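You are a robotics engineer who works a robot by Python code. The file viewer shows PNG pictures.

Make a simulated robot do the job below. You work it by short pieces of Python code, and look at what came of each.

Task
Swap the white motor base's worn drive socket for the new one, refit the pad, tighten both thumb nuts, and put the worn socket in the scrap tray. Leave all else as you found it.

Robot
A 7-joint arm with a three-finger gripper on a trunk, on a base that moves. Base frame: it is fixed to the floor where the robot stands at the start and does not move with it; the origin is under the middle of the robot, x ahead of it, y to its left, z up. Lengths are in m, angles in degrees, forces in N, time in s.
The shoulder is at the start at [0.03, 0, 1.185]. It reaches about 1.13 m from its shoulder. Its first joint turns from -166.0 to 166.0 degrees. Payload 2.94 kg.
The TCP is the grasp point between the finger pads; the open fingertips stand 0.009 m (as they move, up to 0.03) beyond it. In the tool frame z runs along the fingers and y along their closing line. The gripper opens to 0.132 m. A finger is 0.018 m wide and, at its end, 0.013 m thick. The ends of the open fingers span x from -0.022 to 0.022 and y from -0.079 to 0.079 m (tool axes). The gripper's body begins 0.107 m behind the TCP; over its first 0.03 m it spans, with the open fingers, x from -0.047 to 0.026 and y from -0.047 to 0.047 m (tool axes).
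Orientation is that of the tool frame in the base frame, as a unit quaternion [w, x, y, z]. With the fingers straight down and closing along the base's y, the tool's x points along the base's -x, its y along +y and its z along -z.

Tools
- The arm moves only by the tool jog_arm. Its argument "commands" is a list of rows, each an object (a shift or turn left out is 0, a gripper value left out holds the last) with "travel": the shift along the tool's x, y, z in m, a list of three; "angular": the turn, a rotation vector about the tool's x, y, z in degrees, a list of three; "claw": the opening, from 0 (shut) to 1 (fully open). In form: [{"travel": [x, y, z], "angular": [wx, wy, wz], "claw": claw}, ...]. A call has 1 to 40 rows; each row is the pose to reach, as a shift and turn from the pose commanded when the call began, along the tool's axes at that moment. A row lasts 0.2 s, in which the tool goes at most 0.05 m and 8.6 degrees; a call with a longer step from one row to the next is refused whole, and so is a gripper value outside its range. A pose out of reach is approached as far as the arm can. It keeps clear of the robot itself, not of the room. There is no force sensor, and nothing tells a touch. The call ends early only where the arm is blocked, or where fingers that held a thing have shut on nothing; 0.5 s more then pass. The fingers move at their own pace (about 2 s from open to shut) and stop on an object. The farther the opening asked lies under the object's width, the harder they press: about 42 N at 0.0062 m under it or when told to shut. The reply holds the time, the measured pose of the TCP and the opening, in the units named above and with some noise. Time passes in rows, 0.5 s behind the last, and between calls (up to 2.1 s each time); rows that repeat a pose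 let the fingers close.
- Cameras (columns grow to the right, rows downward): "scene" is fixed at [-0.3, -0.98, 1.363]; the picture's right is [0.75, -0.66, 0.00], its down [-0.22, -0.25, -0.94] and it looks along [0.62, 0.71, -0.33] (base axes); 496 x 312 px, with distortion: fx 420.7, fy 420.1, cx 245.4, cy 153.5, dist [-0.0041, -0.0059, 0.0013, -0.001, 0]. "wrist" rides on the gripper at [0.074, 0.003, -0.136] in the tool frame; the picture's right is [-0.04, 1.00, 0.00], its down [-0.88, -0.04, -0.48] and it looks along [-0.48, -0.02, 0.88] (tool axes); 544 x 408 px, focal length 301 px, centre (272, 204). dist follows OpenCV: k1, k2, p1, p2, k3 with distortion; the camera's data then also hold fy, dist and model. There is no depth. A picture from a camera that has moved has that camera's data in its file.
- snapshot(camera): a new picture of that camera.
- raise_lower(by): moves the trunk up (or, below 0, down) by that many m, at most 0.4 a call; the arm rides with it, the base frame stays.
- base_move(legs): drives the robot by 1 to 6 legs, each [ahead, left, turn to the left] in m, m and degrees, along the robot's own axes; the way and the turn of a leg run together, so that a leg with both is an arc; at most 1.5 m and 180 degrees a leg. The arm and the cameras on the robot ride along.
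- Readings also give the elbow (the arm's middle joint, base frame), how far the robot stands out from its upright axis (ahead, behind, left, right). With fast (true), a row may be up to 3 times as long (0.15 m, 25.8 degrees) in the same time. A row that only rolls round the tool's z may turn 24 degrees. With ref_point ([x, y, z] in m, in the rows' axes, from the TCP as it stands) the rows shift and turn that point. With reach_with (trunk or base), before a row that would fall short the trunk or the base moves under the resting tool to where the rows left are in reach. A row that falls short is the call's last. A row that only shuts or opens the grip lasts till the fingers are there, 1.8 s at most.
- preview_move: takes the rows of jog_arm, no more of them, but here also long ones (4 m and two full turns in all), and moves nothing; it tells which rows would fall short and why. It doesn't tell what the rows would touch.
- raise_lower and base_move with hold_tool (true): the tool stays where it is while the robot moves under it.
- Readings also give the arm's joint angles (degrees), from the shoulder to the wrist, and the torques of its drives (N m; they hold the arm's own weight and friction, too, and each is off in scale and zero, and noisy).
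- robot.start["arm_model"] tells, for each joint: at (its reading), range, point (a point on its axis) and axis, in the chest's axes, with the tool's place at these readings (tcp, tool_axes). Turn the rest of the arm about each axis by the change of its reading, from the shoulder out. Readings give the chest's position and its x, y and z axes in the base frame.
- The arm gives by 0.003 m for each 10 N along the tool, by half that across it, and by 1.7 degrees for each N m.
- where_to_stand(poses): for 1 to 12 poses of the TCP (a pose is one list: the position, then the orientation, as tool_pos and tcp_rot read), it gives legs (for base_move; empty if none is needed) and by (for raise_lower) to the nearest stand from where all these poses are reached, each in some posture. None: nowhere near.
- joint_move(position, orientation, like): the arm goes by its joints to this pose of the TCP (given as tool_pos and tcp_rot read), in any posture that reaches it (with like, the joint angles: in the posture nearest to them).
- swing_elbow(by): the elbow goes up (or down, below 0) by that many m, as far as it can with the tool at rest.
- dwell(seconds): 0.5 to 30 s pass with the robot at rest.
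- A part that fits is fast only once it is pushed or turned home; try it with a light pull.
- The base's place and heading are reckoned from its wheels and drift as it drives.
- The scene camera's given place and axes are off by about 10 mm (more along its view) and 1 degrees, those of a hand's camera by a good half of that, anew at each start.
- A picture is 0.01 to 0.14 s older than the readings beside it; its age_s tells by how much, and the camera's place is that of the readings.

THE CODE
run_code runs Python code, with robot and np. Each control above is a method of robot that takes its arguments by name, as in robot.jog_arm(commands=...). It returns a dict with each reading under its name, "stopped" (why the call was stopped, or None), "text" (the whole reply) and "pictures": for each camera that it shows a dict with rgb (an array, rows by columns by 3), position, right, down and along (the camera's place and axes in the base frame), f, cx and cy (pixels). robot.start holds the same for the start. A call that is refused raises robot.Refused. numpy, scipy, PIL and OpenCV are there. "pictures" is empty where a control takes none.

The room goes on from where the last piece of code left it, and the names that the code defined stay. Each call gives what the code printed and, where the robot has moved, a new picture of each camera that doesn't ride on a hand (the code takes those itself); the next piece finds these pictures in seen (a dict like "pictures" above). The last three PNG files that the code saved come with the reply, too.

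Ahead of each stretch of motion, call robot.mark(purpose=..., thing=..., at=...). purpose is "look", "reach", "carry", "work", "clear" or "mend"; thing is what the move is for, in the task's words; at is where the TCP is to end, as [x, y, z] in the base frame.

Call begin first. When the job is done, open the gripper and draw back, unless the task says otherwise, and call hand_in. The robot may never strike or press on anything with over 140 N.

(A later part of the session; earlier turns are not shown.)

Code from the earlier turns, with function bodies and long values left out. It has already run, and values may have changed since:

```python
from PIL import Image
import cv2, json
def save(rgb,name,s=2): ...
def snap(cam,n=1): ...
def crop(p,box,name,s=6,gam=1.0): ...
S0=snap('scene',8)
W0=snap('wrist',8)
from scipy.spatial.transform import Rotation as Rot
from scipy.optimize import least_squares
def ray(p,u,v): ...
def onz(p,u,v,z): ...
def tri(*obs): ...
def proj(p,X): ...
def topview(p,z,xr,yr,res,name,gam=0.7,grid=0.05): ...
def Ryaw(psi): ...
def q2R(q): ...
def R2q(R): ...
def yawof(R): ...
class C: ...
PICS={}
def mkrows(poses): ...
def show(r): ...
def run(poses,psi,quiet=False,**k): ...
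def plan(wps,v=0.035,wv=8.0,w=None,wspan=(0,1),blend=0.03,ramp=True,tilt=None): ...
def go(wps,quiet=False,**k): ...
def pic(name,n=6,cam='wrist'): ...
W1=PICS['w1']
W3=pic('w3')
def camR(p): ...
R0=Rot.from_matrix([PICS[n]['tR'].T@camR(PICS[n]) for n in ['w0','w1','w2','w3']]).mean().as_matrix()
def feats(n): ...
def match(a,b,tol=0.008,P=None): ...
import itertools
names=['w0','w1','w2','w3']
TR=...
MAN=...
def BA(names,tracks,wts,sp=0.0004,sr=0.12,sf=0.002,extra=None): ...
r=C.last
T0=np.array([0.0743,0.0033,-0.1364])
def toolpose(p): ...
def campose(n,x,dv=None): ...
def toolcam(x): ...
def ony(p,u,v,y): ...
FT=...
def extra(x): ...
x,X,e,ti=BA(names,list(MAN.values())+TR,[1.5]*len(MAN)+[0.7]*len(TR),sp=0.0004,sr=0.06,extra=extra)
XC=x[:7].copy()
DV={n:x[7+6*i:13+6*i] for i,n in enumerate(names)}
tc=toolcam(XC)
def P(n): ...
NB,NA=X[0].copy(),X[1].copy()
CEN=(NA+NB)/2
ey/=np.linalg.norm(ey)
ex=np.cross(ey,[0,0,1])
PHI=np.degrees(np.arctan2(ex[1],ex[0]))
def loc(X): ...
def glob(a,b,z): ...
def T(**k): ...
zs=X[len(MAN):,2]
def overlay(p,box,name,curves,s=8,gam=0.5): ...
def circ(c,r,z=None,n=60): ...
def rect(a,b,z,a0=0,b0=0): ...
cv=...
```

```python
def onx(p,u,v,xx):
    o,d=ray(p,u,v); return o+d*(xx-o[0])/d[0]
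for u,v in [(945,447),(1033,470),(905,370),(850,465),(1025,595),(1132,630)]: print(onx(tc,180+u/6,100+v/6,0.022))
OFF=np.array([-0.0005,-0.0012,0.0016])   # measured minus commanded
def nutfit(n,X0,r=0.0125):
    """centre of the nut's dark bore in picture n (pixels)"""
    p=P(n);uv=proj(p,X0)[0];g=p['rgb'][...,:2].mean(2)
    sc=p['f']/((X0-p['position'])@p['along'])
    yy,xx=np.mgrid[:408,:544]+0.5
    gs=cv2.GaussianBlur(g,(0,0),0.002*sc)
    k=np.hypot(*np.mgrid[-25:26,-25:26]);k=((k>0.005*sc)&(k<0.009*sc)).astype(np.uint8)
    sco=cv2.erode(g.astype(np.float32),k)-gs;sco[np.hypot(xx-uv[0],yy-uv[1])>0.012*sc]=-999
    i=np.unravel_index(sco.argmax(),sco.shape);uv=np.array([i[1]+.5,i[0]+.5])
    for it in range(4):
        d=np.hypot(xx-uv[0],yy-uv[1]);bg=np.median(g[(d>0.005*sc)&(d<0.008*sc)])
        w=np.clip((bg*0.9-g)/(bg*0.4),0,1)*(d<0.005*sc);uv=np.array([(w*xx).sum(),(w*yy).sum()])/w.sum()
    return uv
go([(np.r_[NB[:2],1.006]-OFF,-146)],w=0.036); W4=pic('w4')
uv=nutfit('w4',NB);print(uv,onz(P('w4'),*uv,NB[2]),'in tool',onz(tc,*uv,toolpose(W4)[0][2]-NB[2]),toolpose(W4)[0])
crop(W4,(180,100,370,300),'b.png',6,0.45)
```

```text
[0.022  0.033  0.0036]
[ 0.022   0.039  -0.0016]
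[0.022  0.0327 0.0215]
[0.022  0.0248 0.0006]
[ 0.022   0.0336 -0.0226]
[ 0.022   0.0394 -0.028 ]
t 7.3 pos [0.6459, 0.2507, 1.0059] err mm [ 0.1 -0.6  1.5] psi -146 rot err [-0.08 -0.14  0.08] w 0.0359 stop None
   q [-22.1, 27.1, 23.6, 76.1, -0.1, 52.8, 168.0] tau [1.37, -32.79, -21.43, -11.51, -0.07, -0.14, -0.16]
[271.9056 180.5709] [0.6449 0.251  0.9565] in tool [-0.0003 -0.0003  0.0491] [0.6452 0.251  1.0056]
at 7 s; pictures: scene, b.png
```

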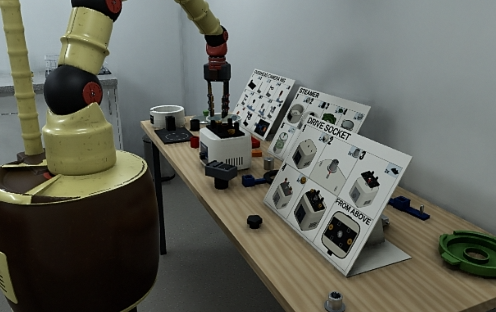

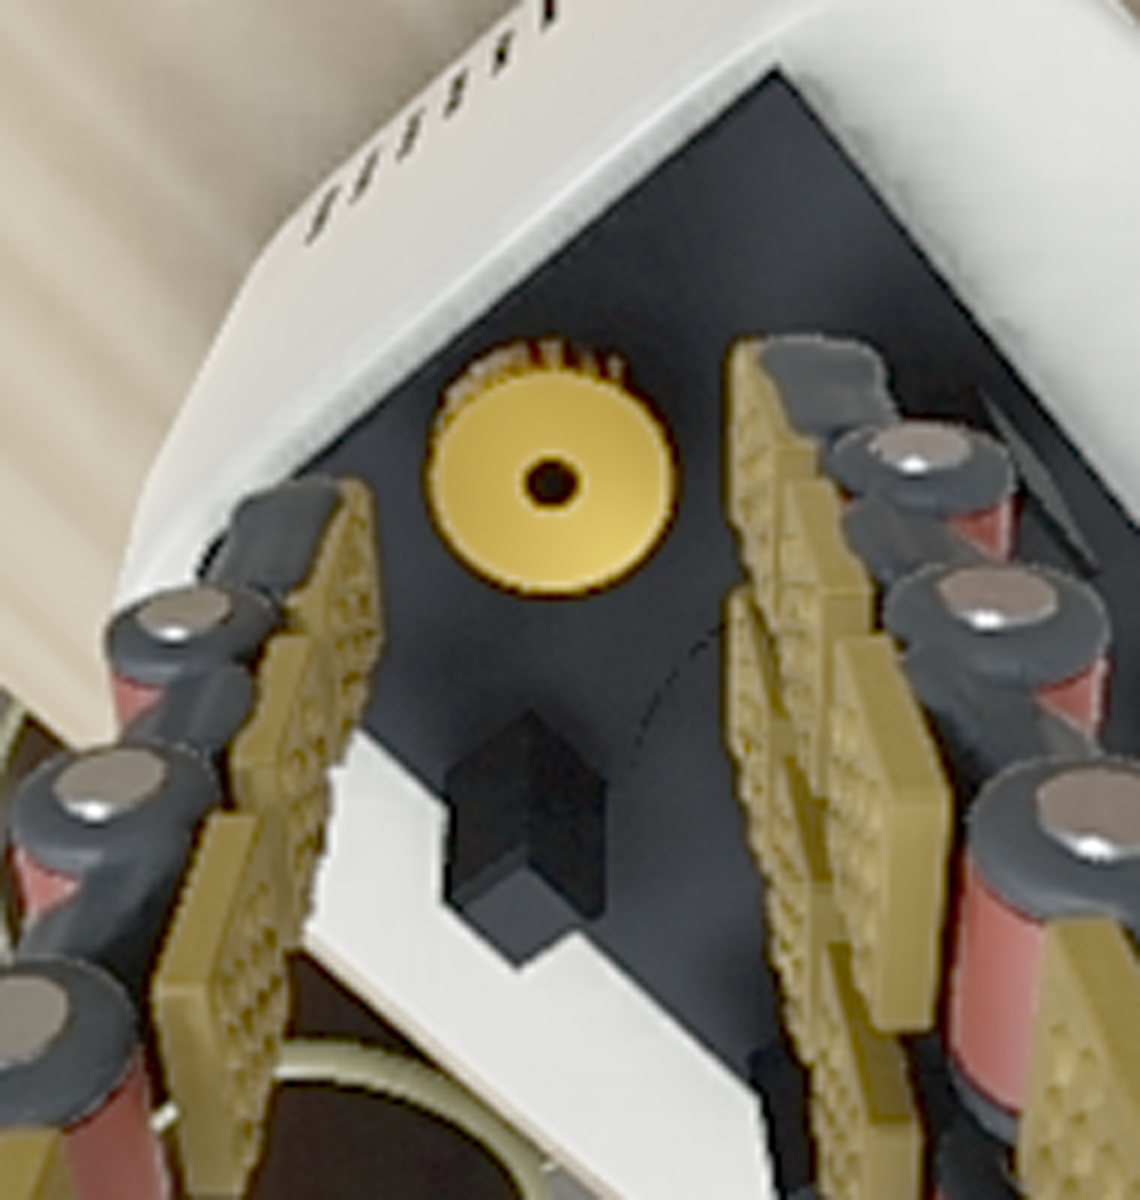

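```python
print(onz(tc,180+530/6,100+708/6,1.0056-0.941),onz(tc,180+525/6,100+862/6,1.0056-0.971))
def grip(w,quiet=False): return run([(C.p.copy(),C.R.copy(),w)],C.psi,quiet)
def rollrows(d,dz=0,step=23.5,w=None,p0=None,psi0=None,soft=True):
    p0=C.p if p0 is None else p0; psi0=C.psi if psi0 is None else psi0
    n=int(np.ceil(abs(d)/step)); st=np.ones(n)
    if soft and n>1: st=np.r_[0.5,np.ones(n-1),0.5]
    return [(p0+[0,0,dz*t],Ryaw(psi0+d*t),w) for t in np.cumsum(st)/st.sum()]
GB=C.p[:2].copy()
ps=plan([(np.r_[GB,0.9775-0.0013],-146)],v=0.015); ps.append((ps[-1][0],ps[-1][1],0.0))
run(ps,-146); W5=pic('w5'); uv=nutfit('w5',NB);print(uv,onz(tc,*uv,toolpose(W5)[0][2]-NB[2]))
crop(W5,(180,100,370,300),'a.png',5,0.45)
robot.mark(purpose='work',thing='thumb nut',at=[float(v) for v in C.p])
run(rollrows(38,step=10),-108); W6=pic('w6');uv=nutfit('w6',NB);print(uv,onz(tc,*uv,toolpose(W6)[0][2]-NB[2]))
overlay(P('w6'),(160,100,390,380),'b.png',cv,4)
```

```text
[-0.0384 -0.0046  0.0646] [-0.0407 -0.0048  0.0346]
t 9.4 pos [0.6448, 0.2504, 0.9768] err mm [-1.  -0.9  0.6] psi -146 rot err [-0.11 -0.03 -0.28] w 0.0254 stop None
   q [-22.1, 28.7, 24.7, 76.0, -0.1, 50.3, 168.5] tau [0.7, -32.66, -22.0, -11.84, -0.09, -0.18, -0.04]
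[272.4765 200.0191] [0.0001 0.0002 0.0207]
t 10.7 pos [0.6447, 0.2503, 0.9769] err mm [-1.1 -1.   0.7] psi -108 rot err [-0.25 -0.04 -0.23] w 0.0254 stop None
   q [-22.1, 28.5, 24.9, 76.1, -0.1, 50.1, 130.4] tau [2.08, -32.59, -21.18, -10.71, -0.34, 0.07, -0.11]
[272.4792 200.1032] [0.0001 0.0002 0.0206]
at 11 s; pictures: scene, a.png, b.png
```

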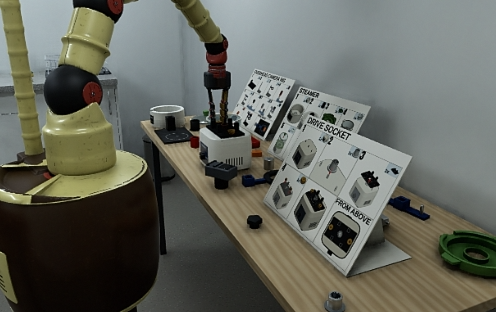

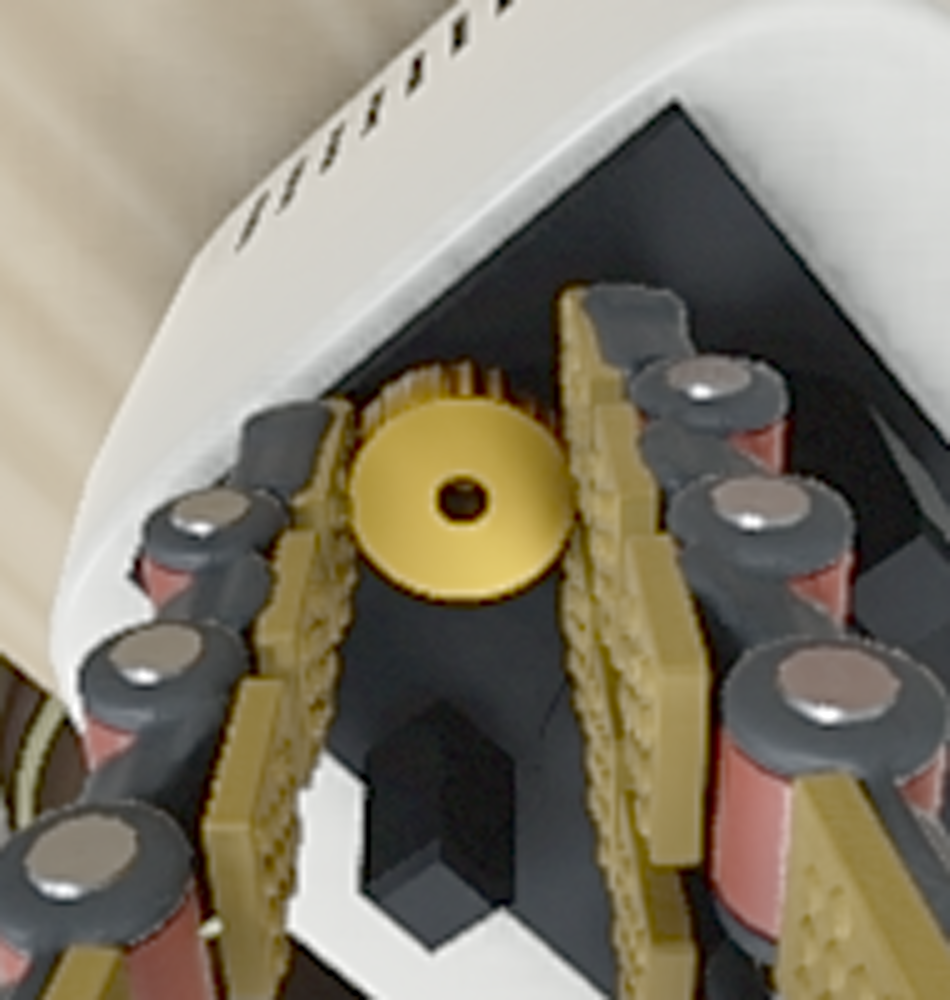

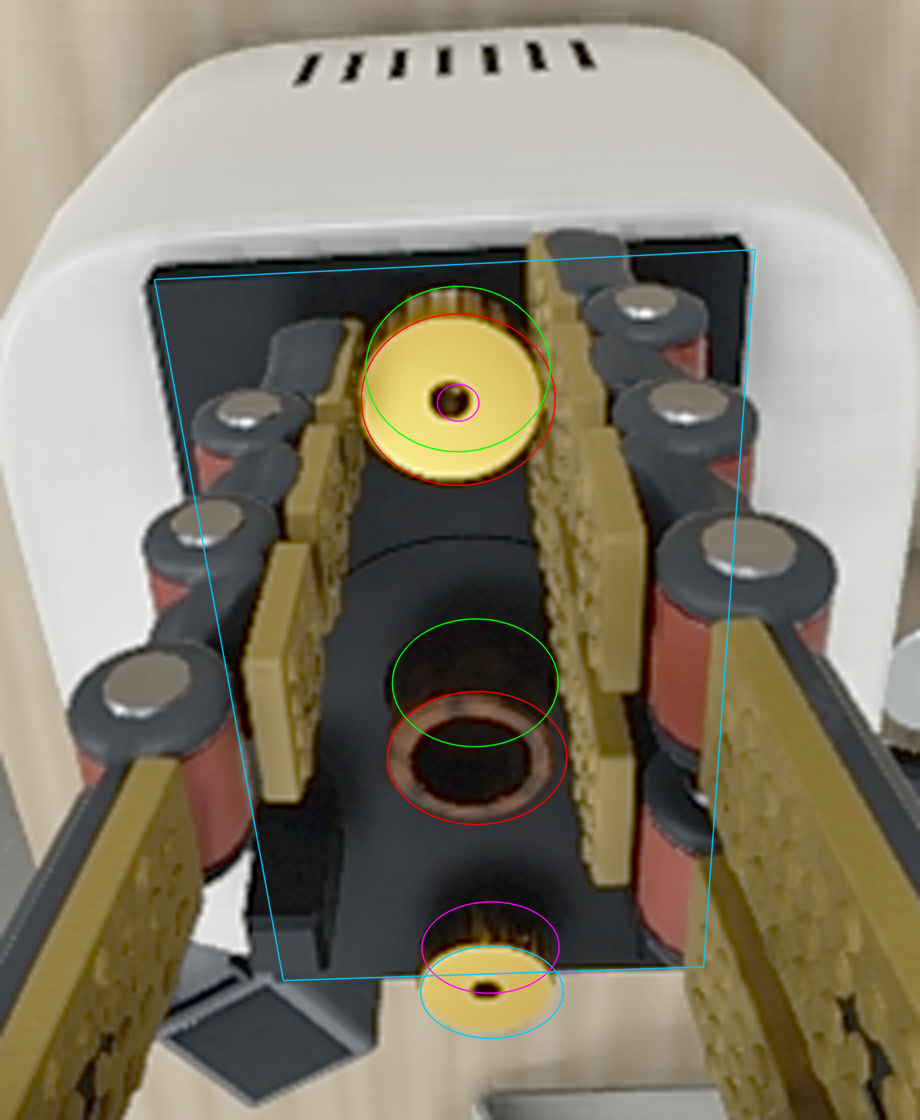

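```python
def mkrows(poses):
    rows=[];prev=np.zeros(3)
    for p,R,w in poses:
        rv=Rot.from_matrix(C.R.T@R).as_rotvec(degrees=True);n=np.linalg.norm(rv)
        if n>1e-6:
            alt=rv/n*(n-360)
            if np.linalg.norm(alt-prev)<np.linalg.norm(rv-prev): rv=alt
        prev=rv
        r={'travel':[float(round(x,6)) for x in C.R.T@(np.array(p)-C.p)],'angular':[float(round(x,5)) for x in rv]}
        if w is not None: r['claw']=float(np.clip(w/0.132,0,1))
        rows.append(r)
    return rows
try: run(rollrows(298,dz=0.0015),190)
except robot.Refused as ex_:
    print('refused',ex_); run(rollrows(298),190)
W7=pic('w7');uv=nutfit('w7',NB);print(uv,toolpose(W7)[0])
overlay(P('w7'),(100,80,440,380),'b.png',cv,3)
```

```text
t 13.9 pos [0.6463, 0.2506, 0.9788] err mm [ 0.5 -0.7  1.1] psi 190 rot err [-0.01  0.11  0.21] w 0.0254 stop None
   q [-22.1, 28.3, 25.4, 75.6, 0.1, 50.6, -168.2] tau [1.52, -31.81, -22.27, -10.97, -0.34, 0.46, -0.2]
[272.4929 200.0163] [0.6454 0.251  0.9784]
at 14 s; pictures: scene, b.png
```

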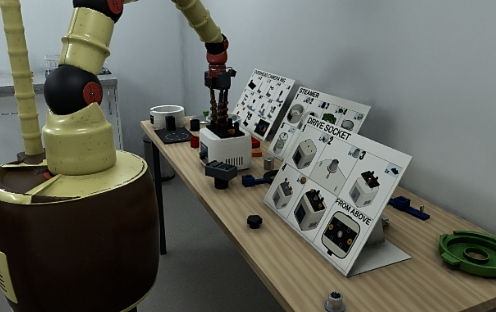

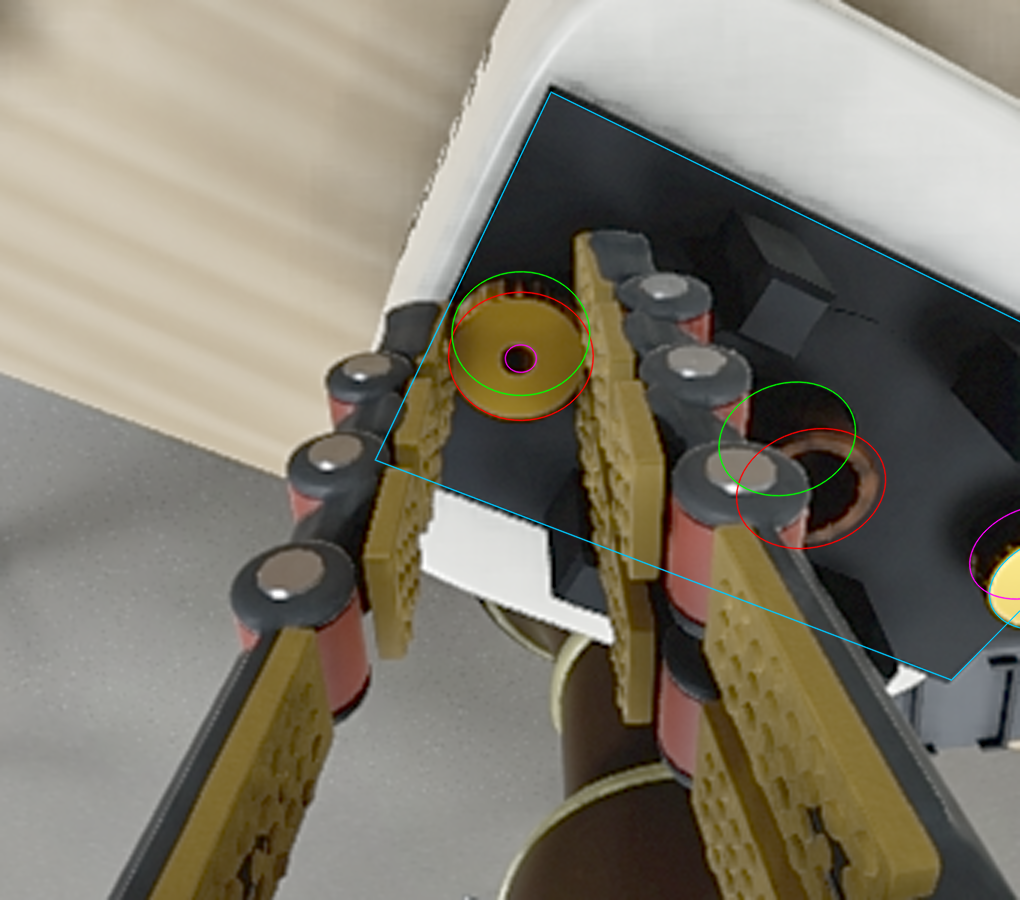

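```python
def shift(a,b,pts,win=15):
    ga=np.clip(PICS[a]['rgb'].mean(2),0,255).astype(np.uint8);gb=np.clip(PICS[b]['rgb'].mean(2),0,255).astype(np.uint8)
    p0=np.float32(pts).reshape(-1,1,2)-0.5
    p1,st,_=cv2.calcOpticalFlowPyrLK(ga,gb,p0,None,winSize=(win,win),maxLevel=1,criteria=(3,50,0.001))
    return (p1-p0).reshape(-1,2)
def rise(a,b,Xs):
    Xs=np.array(Xs);uv=proj(P(a),Xs);J=(proj(P(a),Xs-[0,0,0.001])-uv);d=shift(a,b,uv)
    return np.round((d*J).sum(1)/(J*J).sum(1),2)
def dz(d,n=1,w=None,quiet=False): return run([(C.p+[0,0,d*(i+1)/n],C.R.copy(),w) for i in range(n)],C.psi,quiet)
dz(0.0025); W8=pic('w8'); print(nutfit('w8',NB),toolpose(W8)[0])
print(rise('w7','w8',[glob(0.045,0.081,0.941),glob(-0.045,0.039,0.941),glob(-0.045,-0.04,0.941)]))
```

```text
t 14.3 pos [0.6463, 0.2506, 0.9788] err mm [ 0.5 -0.7 -1.4] psi 190 rot err [-0.02  0.23  0.21] w 0.0254 stop None
   q [-22.1, 28.2, 25.4, 75.7, 0.1, 50.5, -168.2] tau [1.76, -35.91, -22.69, -11.58, -0.42, 0.42, -0.01]
[272.5136 200.0199] [0.6454 0.251  0.9784]
[0.11 0.02 0.08]
at 14 s; pictures: scene
```

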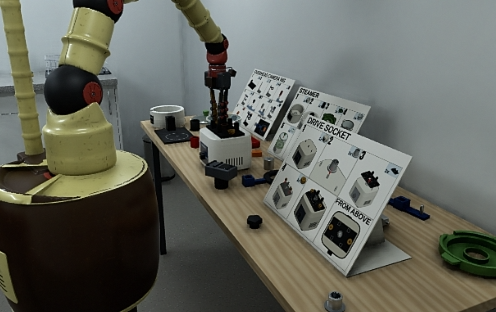

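```python
def rewind(psi1,zgrip,xy=None,zup=1.004,wopen=0.034,wclose=0.0,z0=None):
    xy=C.p[:2] if xy is None else xy
    p0=C.p.copy()
    if z0 is not None: p0[2]=z0
    ps=[(p0,C.R.copy(),wopen),(p0,C.R.copy(),wopen),(p0,C.R.copy(),wopen)]
    d=psi1-C.psi;s=np.sign(d)
    ps+=[(np.r_[p0[:2],(p0[2]+zup)/2],C.R.copy(),wopen),(np.r_[xy,zup],Ryaw(C.psi+s*7),wopen)]
    ps+=rollrows(d-s*14,p0=np.r_[xy,zup],psi0=C.psi+s*7,w=wopen,soft=False)
    ps+=[(np.r_[xy,(zup+zgrip)/2+0.002],Ryaw(psi1),wopen),(np.r_[xy,zgrip+0.003],Ryaw(psi1),wopen),(np.r_[xy,zgrip],Ryaw(psi1),wopen)]
    if wclose is not None: ps+=[(np.r_[xy,zgrip],Ryaw(psi1),wclose)]
    return run(ps,psi1)
rewind(-146,0.9777,z0=0.9777); W9=pic('w9'); uv=nutfit('w9',NB);print(uv,toolpose(W9)[0])
print('hand rise vs first grip',rise('w5','w9',[glob(0.045,0.081,0.941),glob(-0.039,0.037,0.971),glob(-0.039,0.027,0.971)]))
print('px per mm',proj(tc,np.array([[0,0,0.0207],[0,0,0.0197]])))
crop(W9,(180,100,370,300),'a.png',5,0.45)
```

```text
t 20.3 pos [0.6438, 0.2509, 0.9779] err mm [-2.  -0.4  0.2] psi -146 rot err [-0.18  0.19 -0.28] w 0.0257 stop None
   q [-22.1, 28.1, 25.8, 75.2, 0.1, 50.7, 168.3] tau [0.81, -32.82, -21.64, -11.71, -0.44, -0.45, -0.13]
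[273.2684 198.9901] [0.6442 0.251  0.9786]
hand rise vs first grip [1.8  1.76 1.82]
px per mm [[272.1421 200.194 ]
 [272.1338 201.0043]]
at 20 s; pictures: scene, a.png
```

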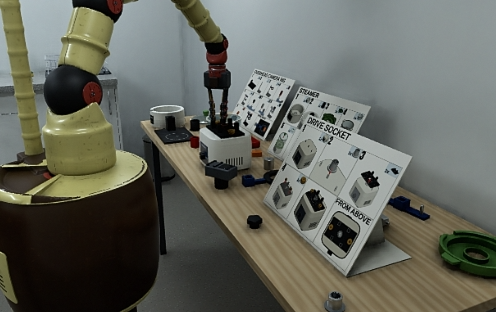

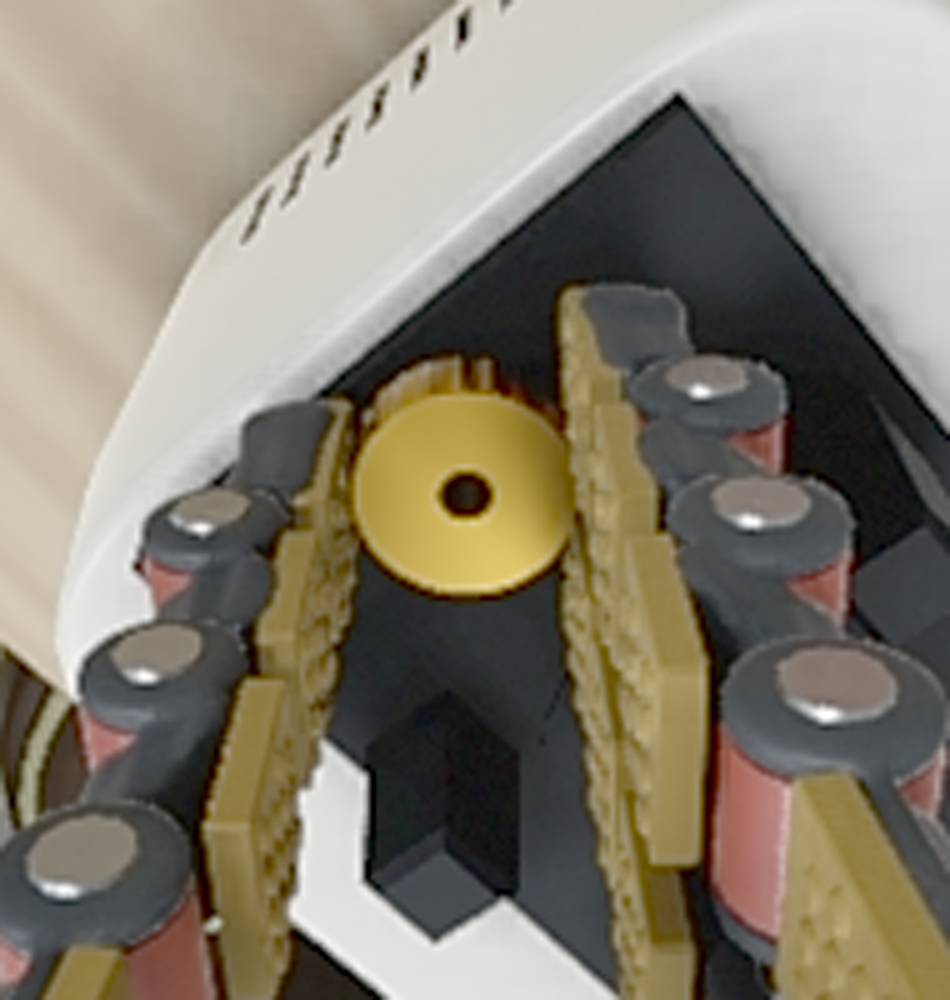

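```python
def camshift(a,b,Xs,rot=False):
    Xs=np.array(Xs);p=P(a);uv=proj(p,Xs);d=shift(a,b,uv)
    J=np.stack([(proj(p,Xs-e*0.001)-uv).ravel() for e in np.eye(3)],1)
    s=np.linalg.lstsq(J,d.ravel(),rcond=None)[0];return np.round(s,2),np.round(np.abs(J@s-d.ravel()).max(),2)
print(camshift('w5','w9',[glob(0.045,0.081,0.941),glob(-0.039,0.037,0.971),glob(-0.039,0.027,0.971)]))
z0=C.last['tool_pos'][2]
run(rollrows(336,dz=0.003),190); W10=pic('w10');print(nutfit('w10',NB),toolpose(W10)[0])
RB=[glob(0.045,0.081,0.941),glob(-0.045,0.039,0.941),glob(-0.045,-0.04,0.941)]
print(rise('w8','w10',RB),camshift('w8','w10',RB))
crop(W10,(180,100,370,300),'a.png',4,0.45)
```

```text
(array([-0.7 ,  0.15,  1.2 ]), np.float64(0.15))
t 23.9 pos [0.6443, 0.2505, 0.981] err mm [-1.5 -0.8  0.3] psi 190 rot err [-0.02  0.23  0.1 ] w 0.0257 stop None
   q [-22.1, 27.8, 26.2, 75.0, 0.1, 50.9, -168.1] tau [3.56, -35.77, -25.62, -13.16, -0.64, -0.04, -0.04]
[273.2443 199.0574] [0.6442 0.251  0.9799]
[3.54 1.87 1.25] (array([-0.41,  0.2 ,  1.26]), np.float64(0.75))
at 24 s; pictures: scene, a.png
```

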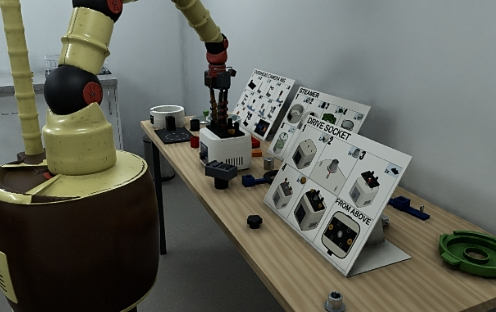

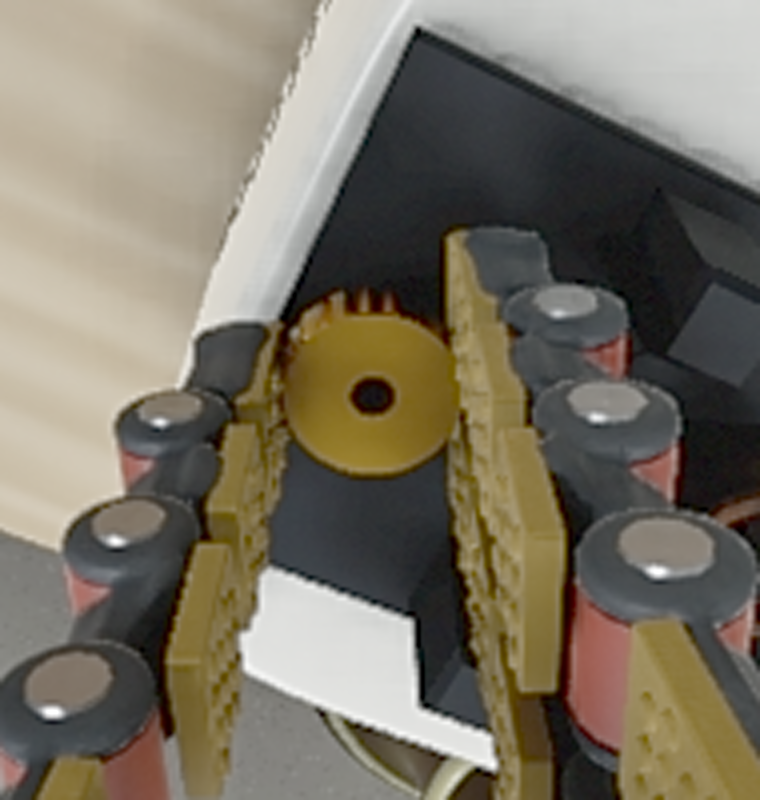

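```python
cnt=[10]
def npic(n=4):
    cnt[0]+=1;nm='w%d'%cnt[0];pic(nm,n);return nm
def inhand(nm,ztop):
    tp,Rt=toolpose(PICS[nm]); uv=nutfit(nm,np.r_[tp[:2],ztop]); return uv,onz(tc,*uv,tp[2]-ztop)
def screw(d,dzz,A,o,step=23.5,w=None,quiet=False):
    ps=rollrows(d,dz=dzz,step=step,w=w)
    ps=[(np.r_[A-(R@np.r_[o[:2],0])[:2],p[2]],R,w) for p,R,w in ps]
    return run(ps,C.psi+d,quiet)
rewind(-146,0.9787,xy=GB,z0=0.979); a=npic(); uv,o=inhand(a,NB[2]+0.0023);print(a,uv,o,toolpose(PICS[a])[0])
screw(336,0.003,GB,o); b=npic();print(b,inhand(b,NB[2]+0.0035),toolpose(PICS[b])[0]);print(rise('w10',b,RB),camshift('w10',b,RB))
crop(PICS[b],(180,100,370,300),'a.png',4,0.45)
```

```text
t 29.5 pos [0.6445, 0.2501, 0.9812] err mm [-1.3 -1.2  2.5] psi -146 rot err [0.04 0.25 0.08] w 0.0253 stop None
   q [-22.0, 27.8, 26.3, 74.8, 0.3, 50.9, 167.8] tau [1.39, -32.81, -22.31, -10.98, -0.04, -0.25, -0.04]
w11 [272.7703 199.1898] [0.     0.0004 0.0219] [0.6442 0.2506 0.9807]
t 33.2 pos [0.6447, 0.2514, 0.9817] err mm [-1.  -0.3  0. ] psi 190 rot err [ 0.01 -0.11  0.33] w 0.0253 stop None
   q [-22.1, 27.3, 26.7, 74.9, 0.1, 50.7, -168.3] tau [1.18, -34.59, -22.99, -11.61, -0.3, 0.55, -0.17]
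w12 (array([272.9724, 199.2802]), array([0.0002, 0.0005, 0.0214])) [0.6446 0.2518 0.9814]
[-1.3   0.77 -9.4 ] (array([-1.91, -0.23, -7.32]), np.float64(4.83))
at 33 s; pictures: scene, a.png
```

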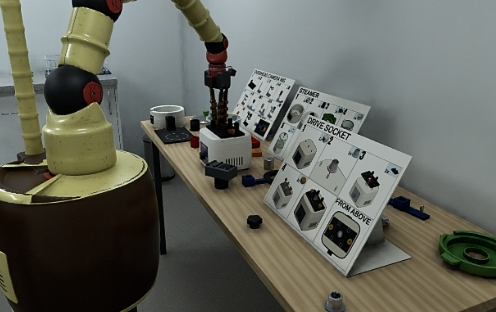

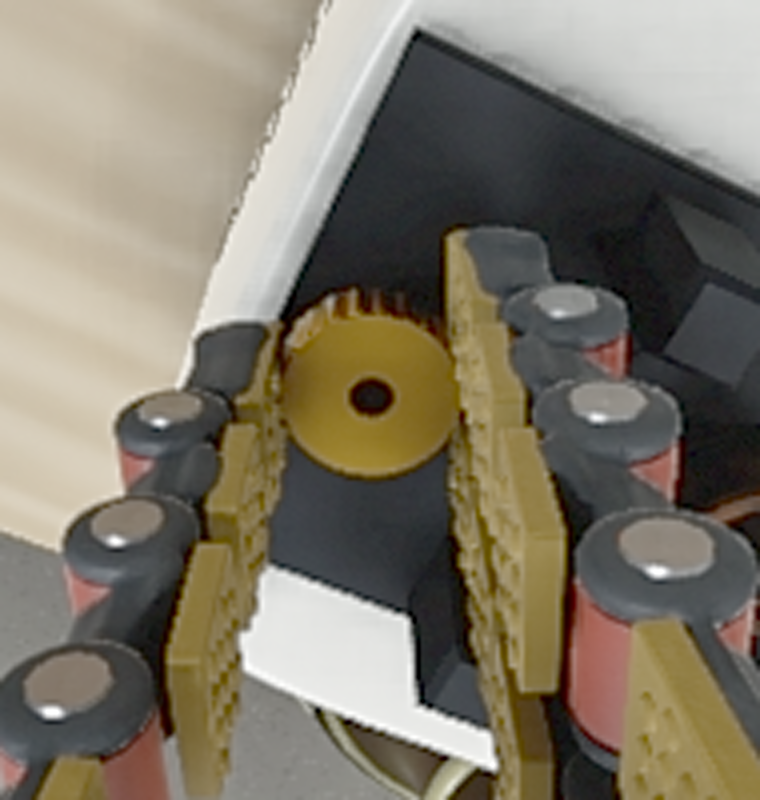

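```python
def unstroke(G,zg,ztop,lo=-146,hi=190,lead=0.0037):
    rewind(lo,zg,xy=G,z0=zg); a=npic(); uv,o=inhand(a,ztop);za=toolpose(PICS[a])[0];print(a,uv,o,za)
    screw(hi-lo,lead,G,o); b=npic();zb=toolpose(PICS[b])[0];print(b,inhand(b,ztop+zb[2]-za[2]),zb,'rise',(zb-za)[2]*1000,'lag',(zb[2]-C.p[2])*1000)
    crop(PICS[b],(180,100,370,300),'a.png',4,0.45);return b
unstroke(GB,0.9795,NB[2]+0.0036)
```

```text
t 38.9 pos [0.6448, 0.251, 0.9815] err mm [-1.  -0.3  2. ] psi -146 rot err [0.33 0.1  0.08] w 0.0253 stop None
   q [-21.9, 27.4, 26.8, 74.6, 0.5, 50.8, 167.6] tau [0.89, -32.19, -22.72, -12.31, -0.1, -0.25, -0.09]
w13 [272.4809 199.5872] [0.0003 0.0002 0.0209] [0.6447 0.2514 0.981 ]
t 42.5 pos [0.6449, 0.2504, 0.9812] err mm [-0.6 -1.1 -2. ] psi 190 rot err [-0.01  0.11 -0.02] w 0.0253 stop None
   q [-22.1, 27.1, 26.9, 74.7, 0.1, 50.9, -167.9] tau [1.85, -38.18, -26.01, -13.69, -0.25, 0.04, 0.05]
w14 (array([272.6434, 199.5927]), array([0.0003, 0.0003, 0.0209])) [0.6444 0.252  0.9808] rise -0.24094144802921935 lag -2.4300229792484362
at 43 s; pictures: scene, a.png
```

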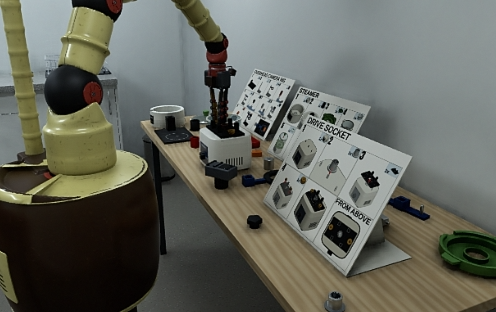

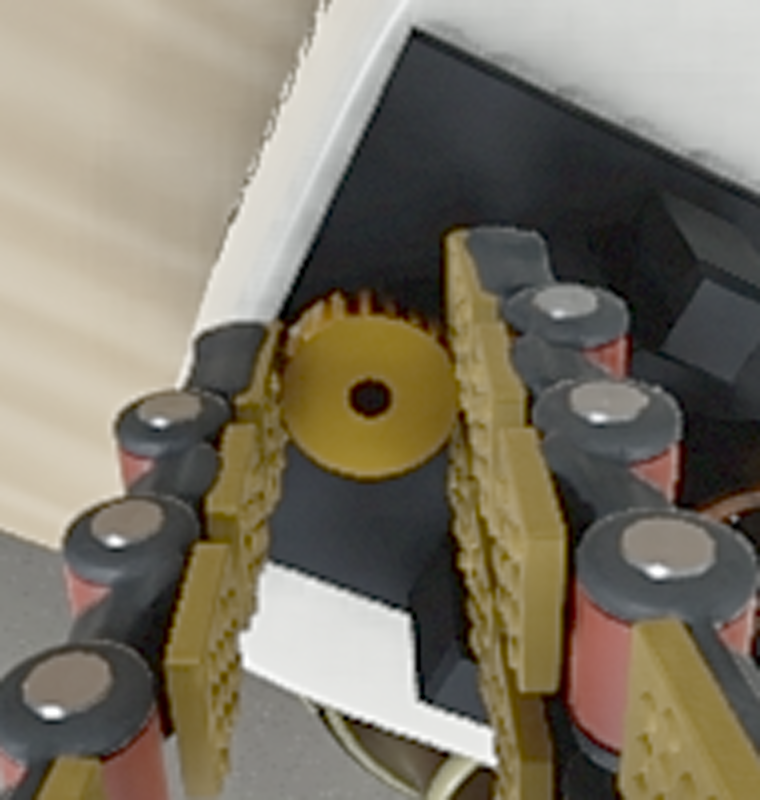

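```python
crop(PICS['w13'],(0,0,544,408),'a.png',2,0.5);crop(PICS['w14'],(0,0,544,408),'b.png',2,0.5)
S14=pic('s14',8,'scene');crop(S14,(195,95,250,142),'c.png',20,0.5)
```

```text
at 43 s; pictures: a.png, b.png, c.png
```

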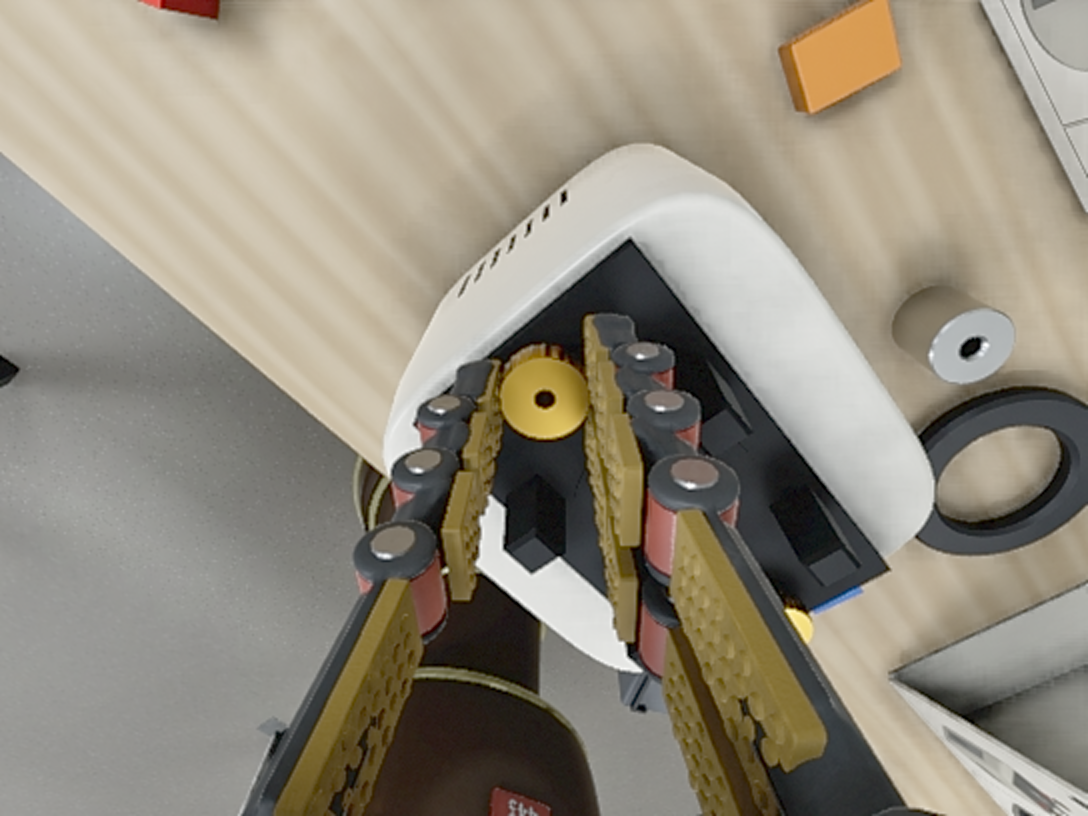

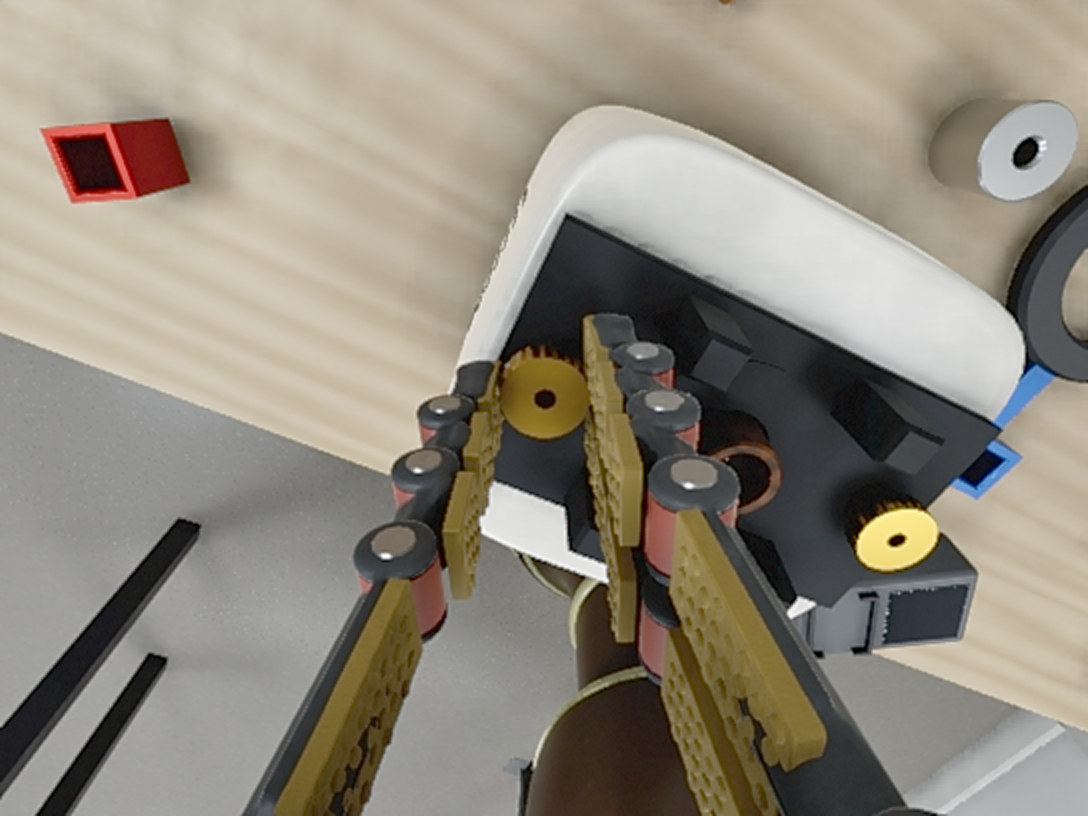

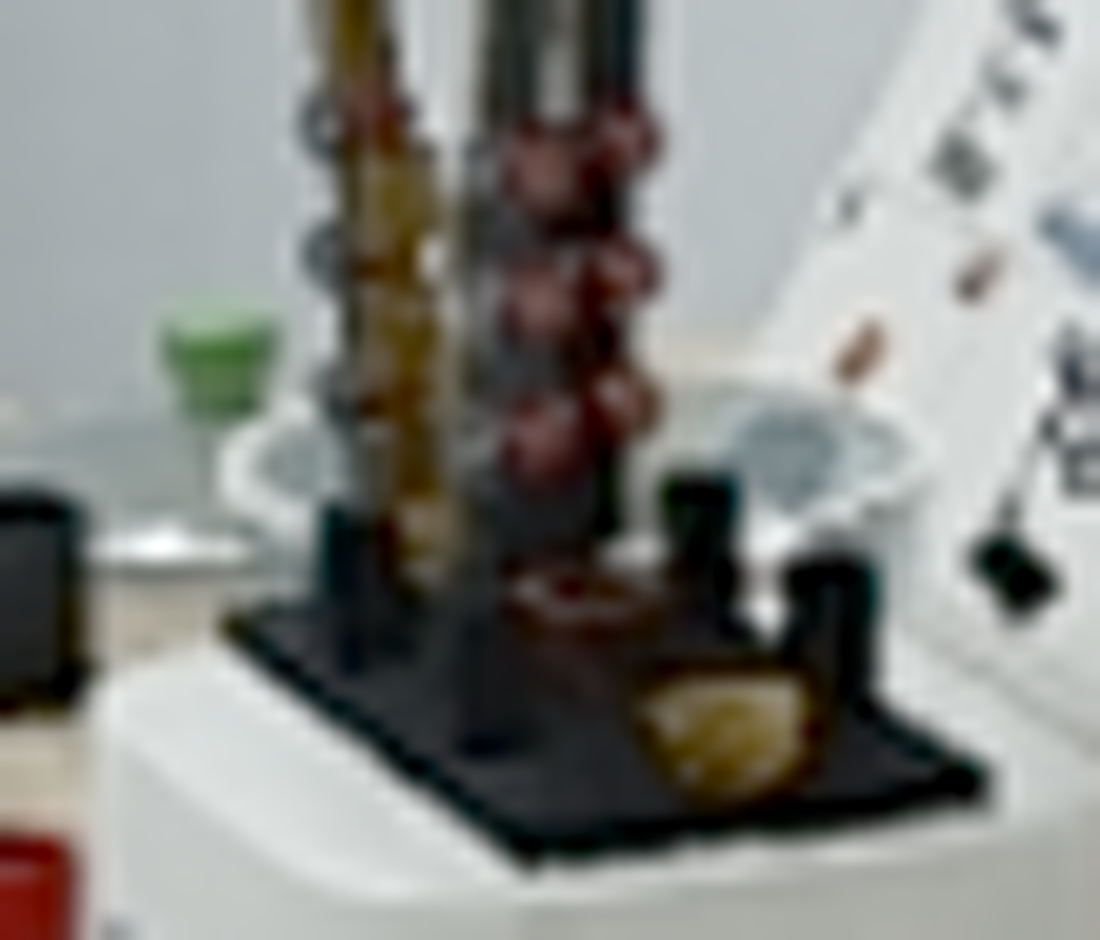

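```python
def relpose(a,b,pts):
    p=P(a);Xs=np.array([onz(p,u/2,v/2,z) for u,v,z in pts]);uv=proj(p,Xs);uv2=uv+shift(a,b,uv,11)
    def mk(x):
        R=Rot.from_rotvec(x[3:]).as_matrix();q=dict(p);q['position']=p['position']+x[:3]
        for k in('right','down','along'): q[k]=R@p[k]
        return q
    s=least_squares(lambda x:np.r_[(proj(mk(x),Xs)-uv2).ravel()/0.15,x[3:]/0.004],np.zeros(6),x_scale=0.001,loss='soft_l1')
    q=mk(s.x);q['rgb']=PICS[b]['rgb'];return q,s.x,np.abs(proj(q,Xs)-uv2).max(1)
pts=[(567,214,0.941),(897,540,0.9565),(570,549,0.966),(1026,151,0.84),(72,202,0.84),(170,119,0.80),(190,520,0),(163,657,0),(818,606,0.941),(978,497,0.828)]
for b in ['w7','w8','w10','w12','w14']:
    q,x_,e_=relpose('w14',b,pts);o,d=ray(q,*nutfit(b,NB));h=np.array([d[0],d[1],0]);h/=np.linalg.norm(h);t=((NB-o)@h)/(d@h)
    print(b,x_[:3]*1000,np.degrees(x_[3:]),np.round(e_,2),'nut',o+t*d)
```

```text
w7 [ 0.2942  0.1974 -3.3915] [-0.005   0.0859  0.2284] [0.04 0.06 0.16 0.06 0.14 0.05 0.04 0.05 0.13 0.22] nut [0.6451 0.2518 0.9577]
w8 [ 0.3572  0.1607 -3.3927] [0.0016 0.1043 0.2239] [0.02 0.08 0.19 0.06 0.09 0.03 0.05 0.01 0.13 0.29] nut [0.6451 0.2517 0.9577]
w10 [ 0.0989  0.4175 -2.3048] [-0.0145  0.199   0.0692] [0.09 0.08 0.17 0.1  0.1  0.16 0.05 0.02 0.16 0.22] nut [0.645  0.2518 0.9586]
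w12 [-0.229   0.4156 -0.5779] [ 0.0514 -0.068   0.2466] [0.07 0.1  0.03 0.41 0.23 0.15 0.17 0.05 0.1  0.06] nut [0.645  0.2519 0.9594]
w14 [0. 0. 0.] [0. 0. 0.] [0. 0. 0. 0. 0. 0. 0. 0. 0. 0.] nut [0.645  0.2518 0.9606]
at 43 s; pictures: none, as the robot has not moved
```

```python
def nutz(ref,b,pts,N):
    q,x_,e_=relpose(ref,b,pts);tp=toolpose(PICS[b])[0];o,d=ray(q,*nutfit(b,tp-[0,0,0.021]));h=np.array([d[0],d[1],0]);h/=np.linalg.norm(h);t=((N-o)@h)/(d@h)
    return (o+t*d)[2],e_
def shift(a,b,pts,win=15):
    ga=np.clip(PICS[a]['rgb'].mean(2),0,255).astype(np.uint8);gb=np.clip(PICS[b]['rgb'].mean(2),0,255).astype(np.uint8)
    p0=np.float32(pts).reshape(-1,1,2)-0.5
    p1,st,_=cv2.calcOpticalFlowPyrLK(ga,gb,p0,None,winSize=(win,win),maxLevel=1,criteria=(3,50,0.001))
    return (p1-p0).reshape(-1,2)
ptsB=pts; zt=0.9606; nB=4
for k in range(3):
    b=unstroke(GB,zt+0.0197,zt,lead=0.0033); nB+=1
    z,e_=nutz('w14',b,ptsB,NB);print('stroke',nB,'nut z',z,'rise',(z-zt)*1000,np.round(e_,2))
    free=z-zt>0.0015 or z-zt<0.0005; zt=z
    if free or C.last['stopped']: break
```

```text
t 48.4 pos [0.6448, 0.2507, 0.981] err mm [-1.  -0.6  0.7] psi -146 rot err [ 0.15  0.29 -0.06] w 0.0253 stop None
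   q [-22.0, 27.6, 26.8, 74.3, 0.3, 51.3, 168.1] tau [2.64, -32.39, -22.28, -12.46, -0.41, -0.29, -0.19]
w15 [273.2582 199.8366] [0.0004 0.0007 0.0204] [0.6447 0.2511 0.981 ]
t 52.3 pos [0.6442, 0.2503, 0.9852] err mm [-1.1 -1.6  1.6] psi 190 rot err [-0.13  0.22  0.1 ] w 0.0253 stop None
   q [-22.1, 27.2, 26.8, 74.3, 0.0, 51.6, -168.1] tau [0.64, -32.29, -22.52, -11.69, 0.08, -0.12, -0.02]
w16 (array([273.3789, 199.8709]), array([0.0003, 0.0007, 0.0204])) [0.6447 0.2506 0.9855] rise 4.451654639450187 lag 1.864857058725855
stroke 5 nut z 0.965300015905052 rise 4.70001590505198 [0.18 0.04 0.07 0.02 0.03 0.15 0.06 0.09 0.12 0.03]
at 52 s; pictures: scene, a.png
```

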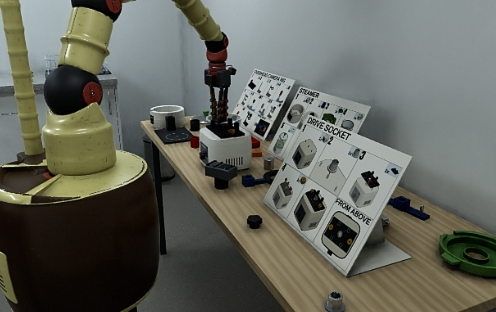

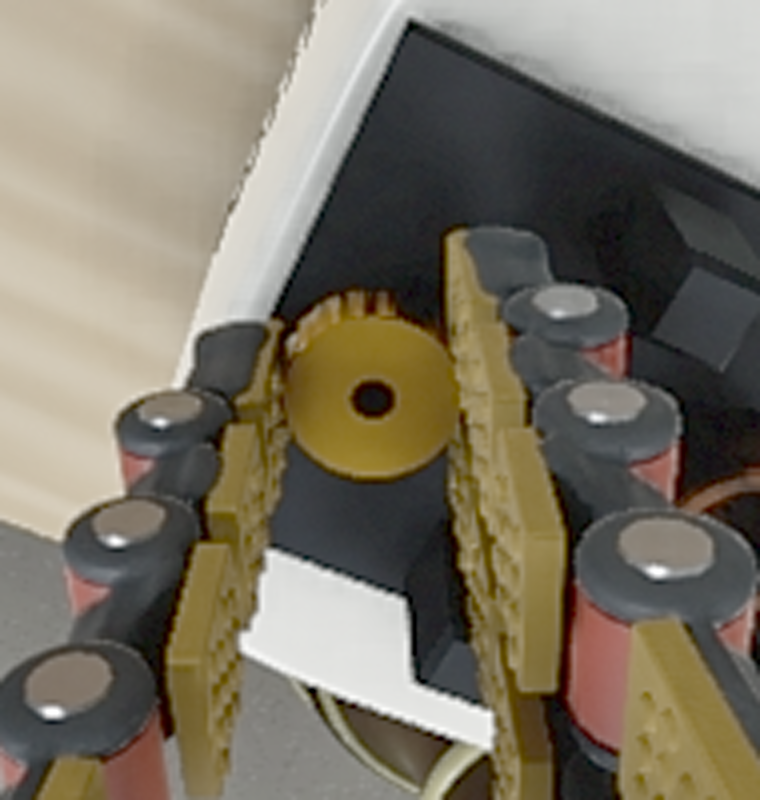

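```python
names=['w0','w1','w2','w3','w4','w6','w13','w14']
TR=[]
for a,b in itertools.combinations(names,2):
    TR+=match(a,b,0.003,P)[::2]
print(len(TR))
MAN['nutB']['w4']=tuple(nutfit('w4',NB)); MAN['nutA']['w14']=tuple(nutfit('w14',NA)); MAN['nutA']['w6']=tuple(nutfit('w6',NA))
x,X,e,ti=BA(names,list(MAN.values())+TR,[1.5]*len(MAN)+[0.6]*len(TR),sp=0.0004,sr=0.06,extra=extra)
for i,k in enumerate(MAN): print(k,X[i],np.round(np.linalg.norm(e[ti==i],axis=1),2))
print(x[7:].reshape(-1,6)*([1000]*3+[57.3]*3));print(extra(x))
XC=x[:7].copy(); DV={n:x[7+6*i:13+6*i] for i,n in enumerate(names)}; tc=toolcam(XC)
# table height by plane sweep of the wood grain
def sample(p,Xs):
    uv=proj(p,Xs).astype(np.float32)-0.5;return cv2.remap(p['rgb'].mean(2).astype(np.float32),uv[:,0].reshape(100,-1),uv[:,1].reshape(100,-1),cv2.INTER_LINEAR)
A_,B_=np.meshgrid(np.linspace(-0.12,0.06,100),np.linspace(0.14,0.23,100))
for pa,pb in [('w0','w13'),('w1','w14'),('w0','w2')]:
    sc=[];zs=np.arange(0.785,0.815,0.0005)
    for z in zs:
        Xs=np.array(CEN)+A_.reshape(-1,1)*ex+B_.reshape(-1,1)*ey;Xs[:,2]=z
        im=[sample(P(n),Xs) for n in (pa,pb)];im=[cv2.GaussianBlur(i,(0,0),1)-cv2.GaussianBlur(i,(0,0),8) for i in im]
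        sc.append(np.corrcoef(im[0].ravel(),im[1].ravel())[0,1])
    print(pa,pb,zs[np.argmax(sc)],max(sc))
PB=glob(-0.045,0.175,0.80);PA=glob(-0.11,0.175,0.80)
overlay(P('w0'),(120,100,480,380),'a.png',[circ(PB,0.014),circ(PA,0.014),rect(0.045,0.081,0.80,0.07,0.2)],3,0.7)
crop(S0,(222,122,242,140),'b.png',40,0.45)
```

```text
1033
dt mm [6.429  0.5495 3.157 ] +- [0.3635 0.3481 0.5056] drot [ 0.3132  0.0441 -0.3216] df -0.001573725719396072 med px 0.16755411756655086
nutB [0.645  0.2509 0.9564] [0.06 0.02 0.32 0.15 0.1 ]
nutA [0.606  0.1251 0.9563] [0.18 0.26 0.05 0.14 0.1 ]
sock [0.6254 0.1883 0.9606] [0.08 0.13 0.1  0.06]
cFB [0.6057 0.2783 0.938 ] [0.13 0.12 0.53 0.48]
cBB [0.6928 0.2517 0.9411] [0.08 0.38 0.49]
cBA [0.6453 0.0972 0.9407] [0.14 0.17]
[[-0.0321 -0.1404  0.1156  0.0058  0.0059 -0.0099]
 [ 0.4084  0.5901 -0.1201  0.0299 -0.0397  0.0103]
 [-0.7682  0.3562 -0.7001 -0.0215  0.042  -0.0319]
 [-0.3536  0.0154 -0.1778  0.0275  0.0387  0.0046]
 [-0.0916 -0.0515  0.1312  0.0407  0.0142  0.0217]
 [ 0.5     0.0411  0.3636 -0.0181 -0.0459  0.0214]
 [ 0.0574 -0.1826 -0.2425  0.0028  0.0038 -0.0148]
 [ 0.2796 -0.6282  0.63   -0.0428 -0.0023  0.0093]]
[-0.1145  0.6759 -0.0389  0.1434 -0.5648  0.7921 -0.683   0.0497 -0.7864  0.2659 -0.8508  0.0921]
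w0 w13 0.7989999999999985 0.3034529838956205
w1 w14 0.7984999999999985 0.24890242079253982
w0 w2 0.7969999999999987 0.17039044726432695
at 52 s; pictures: a.png, b.png
```

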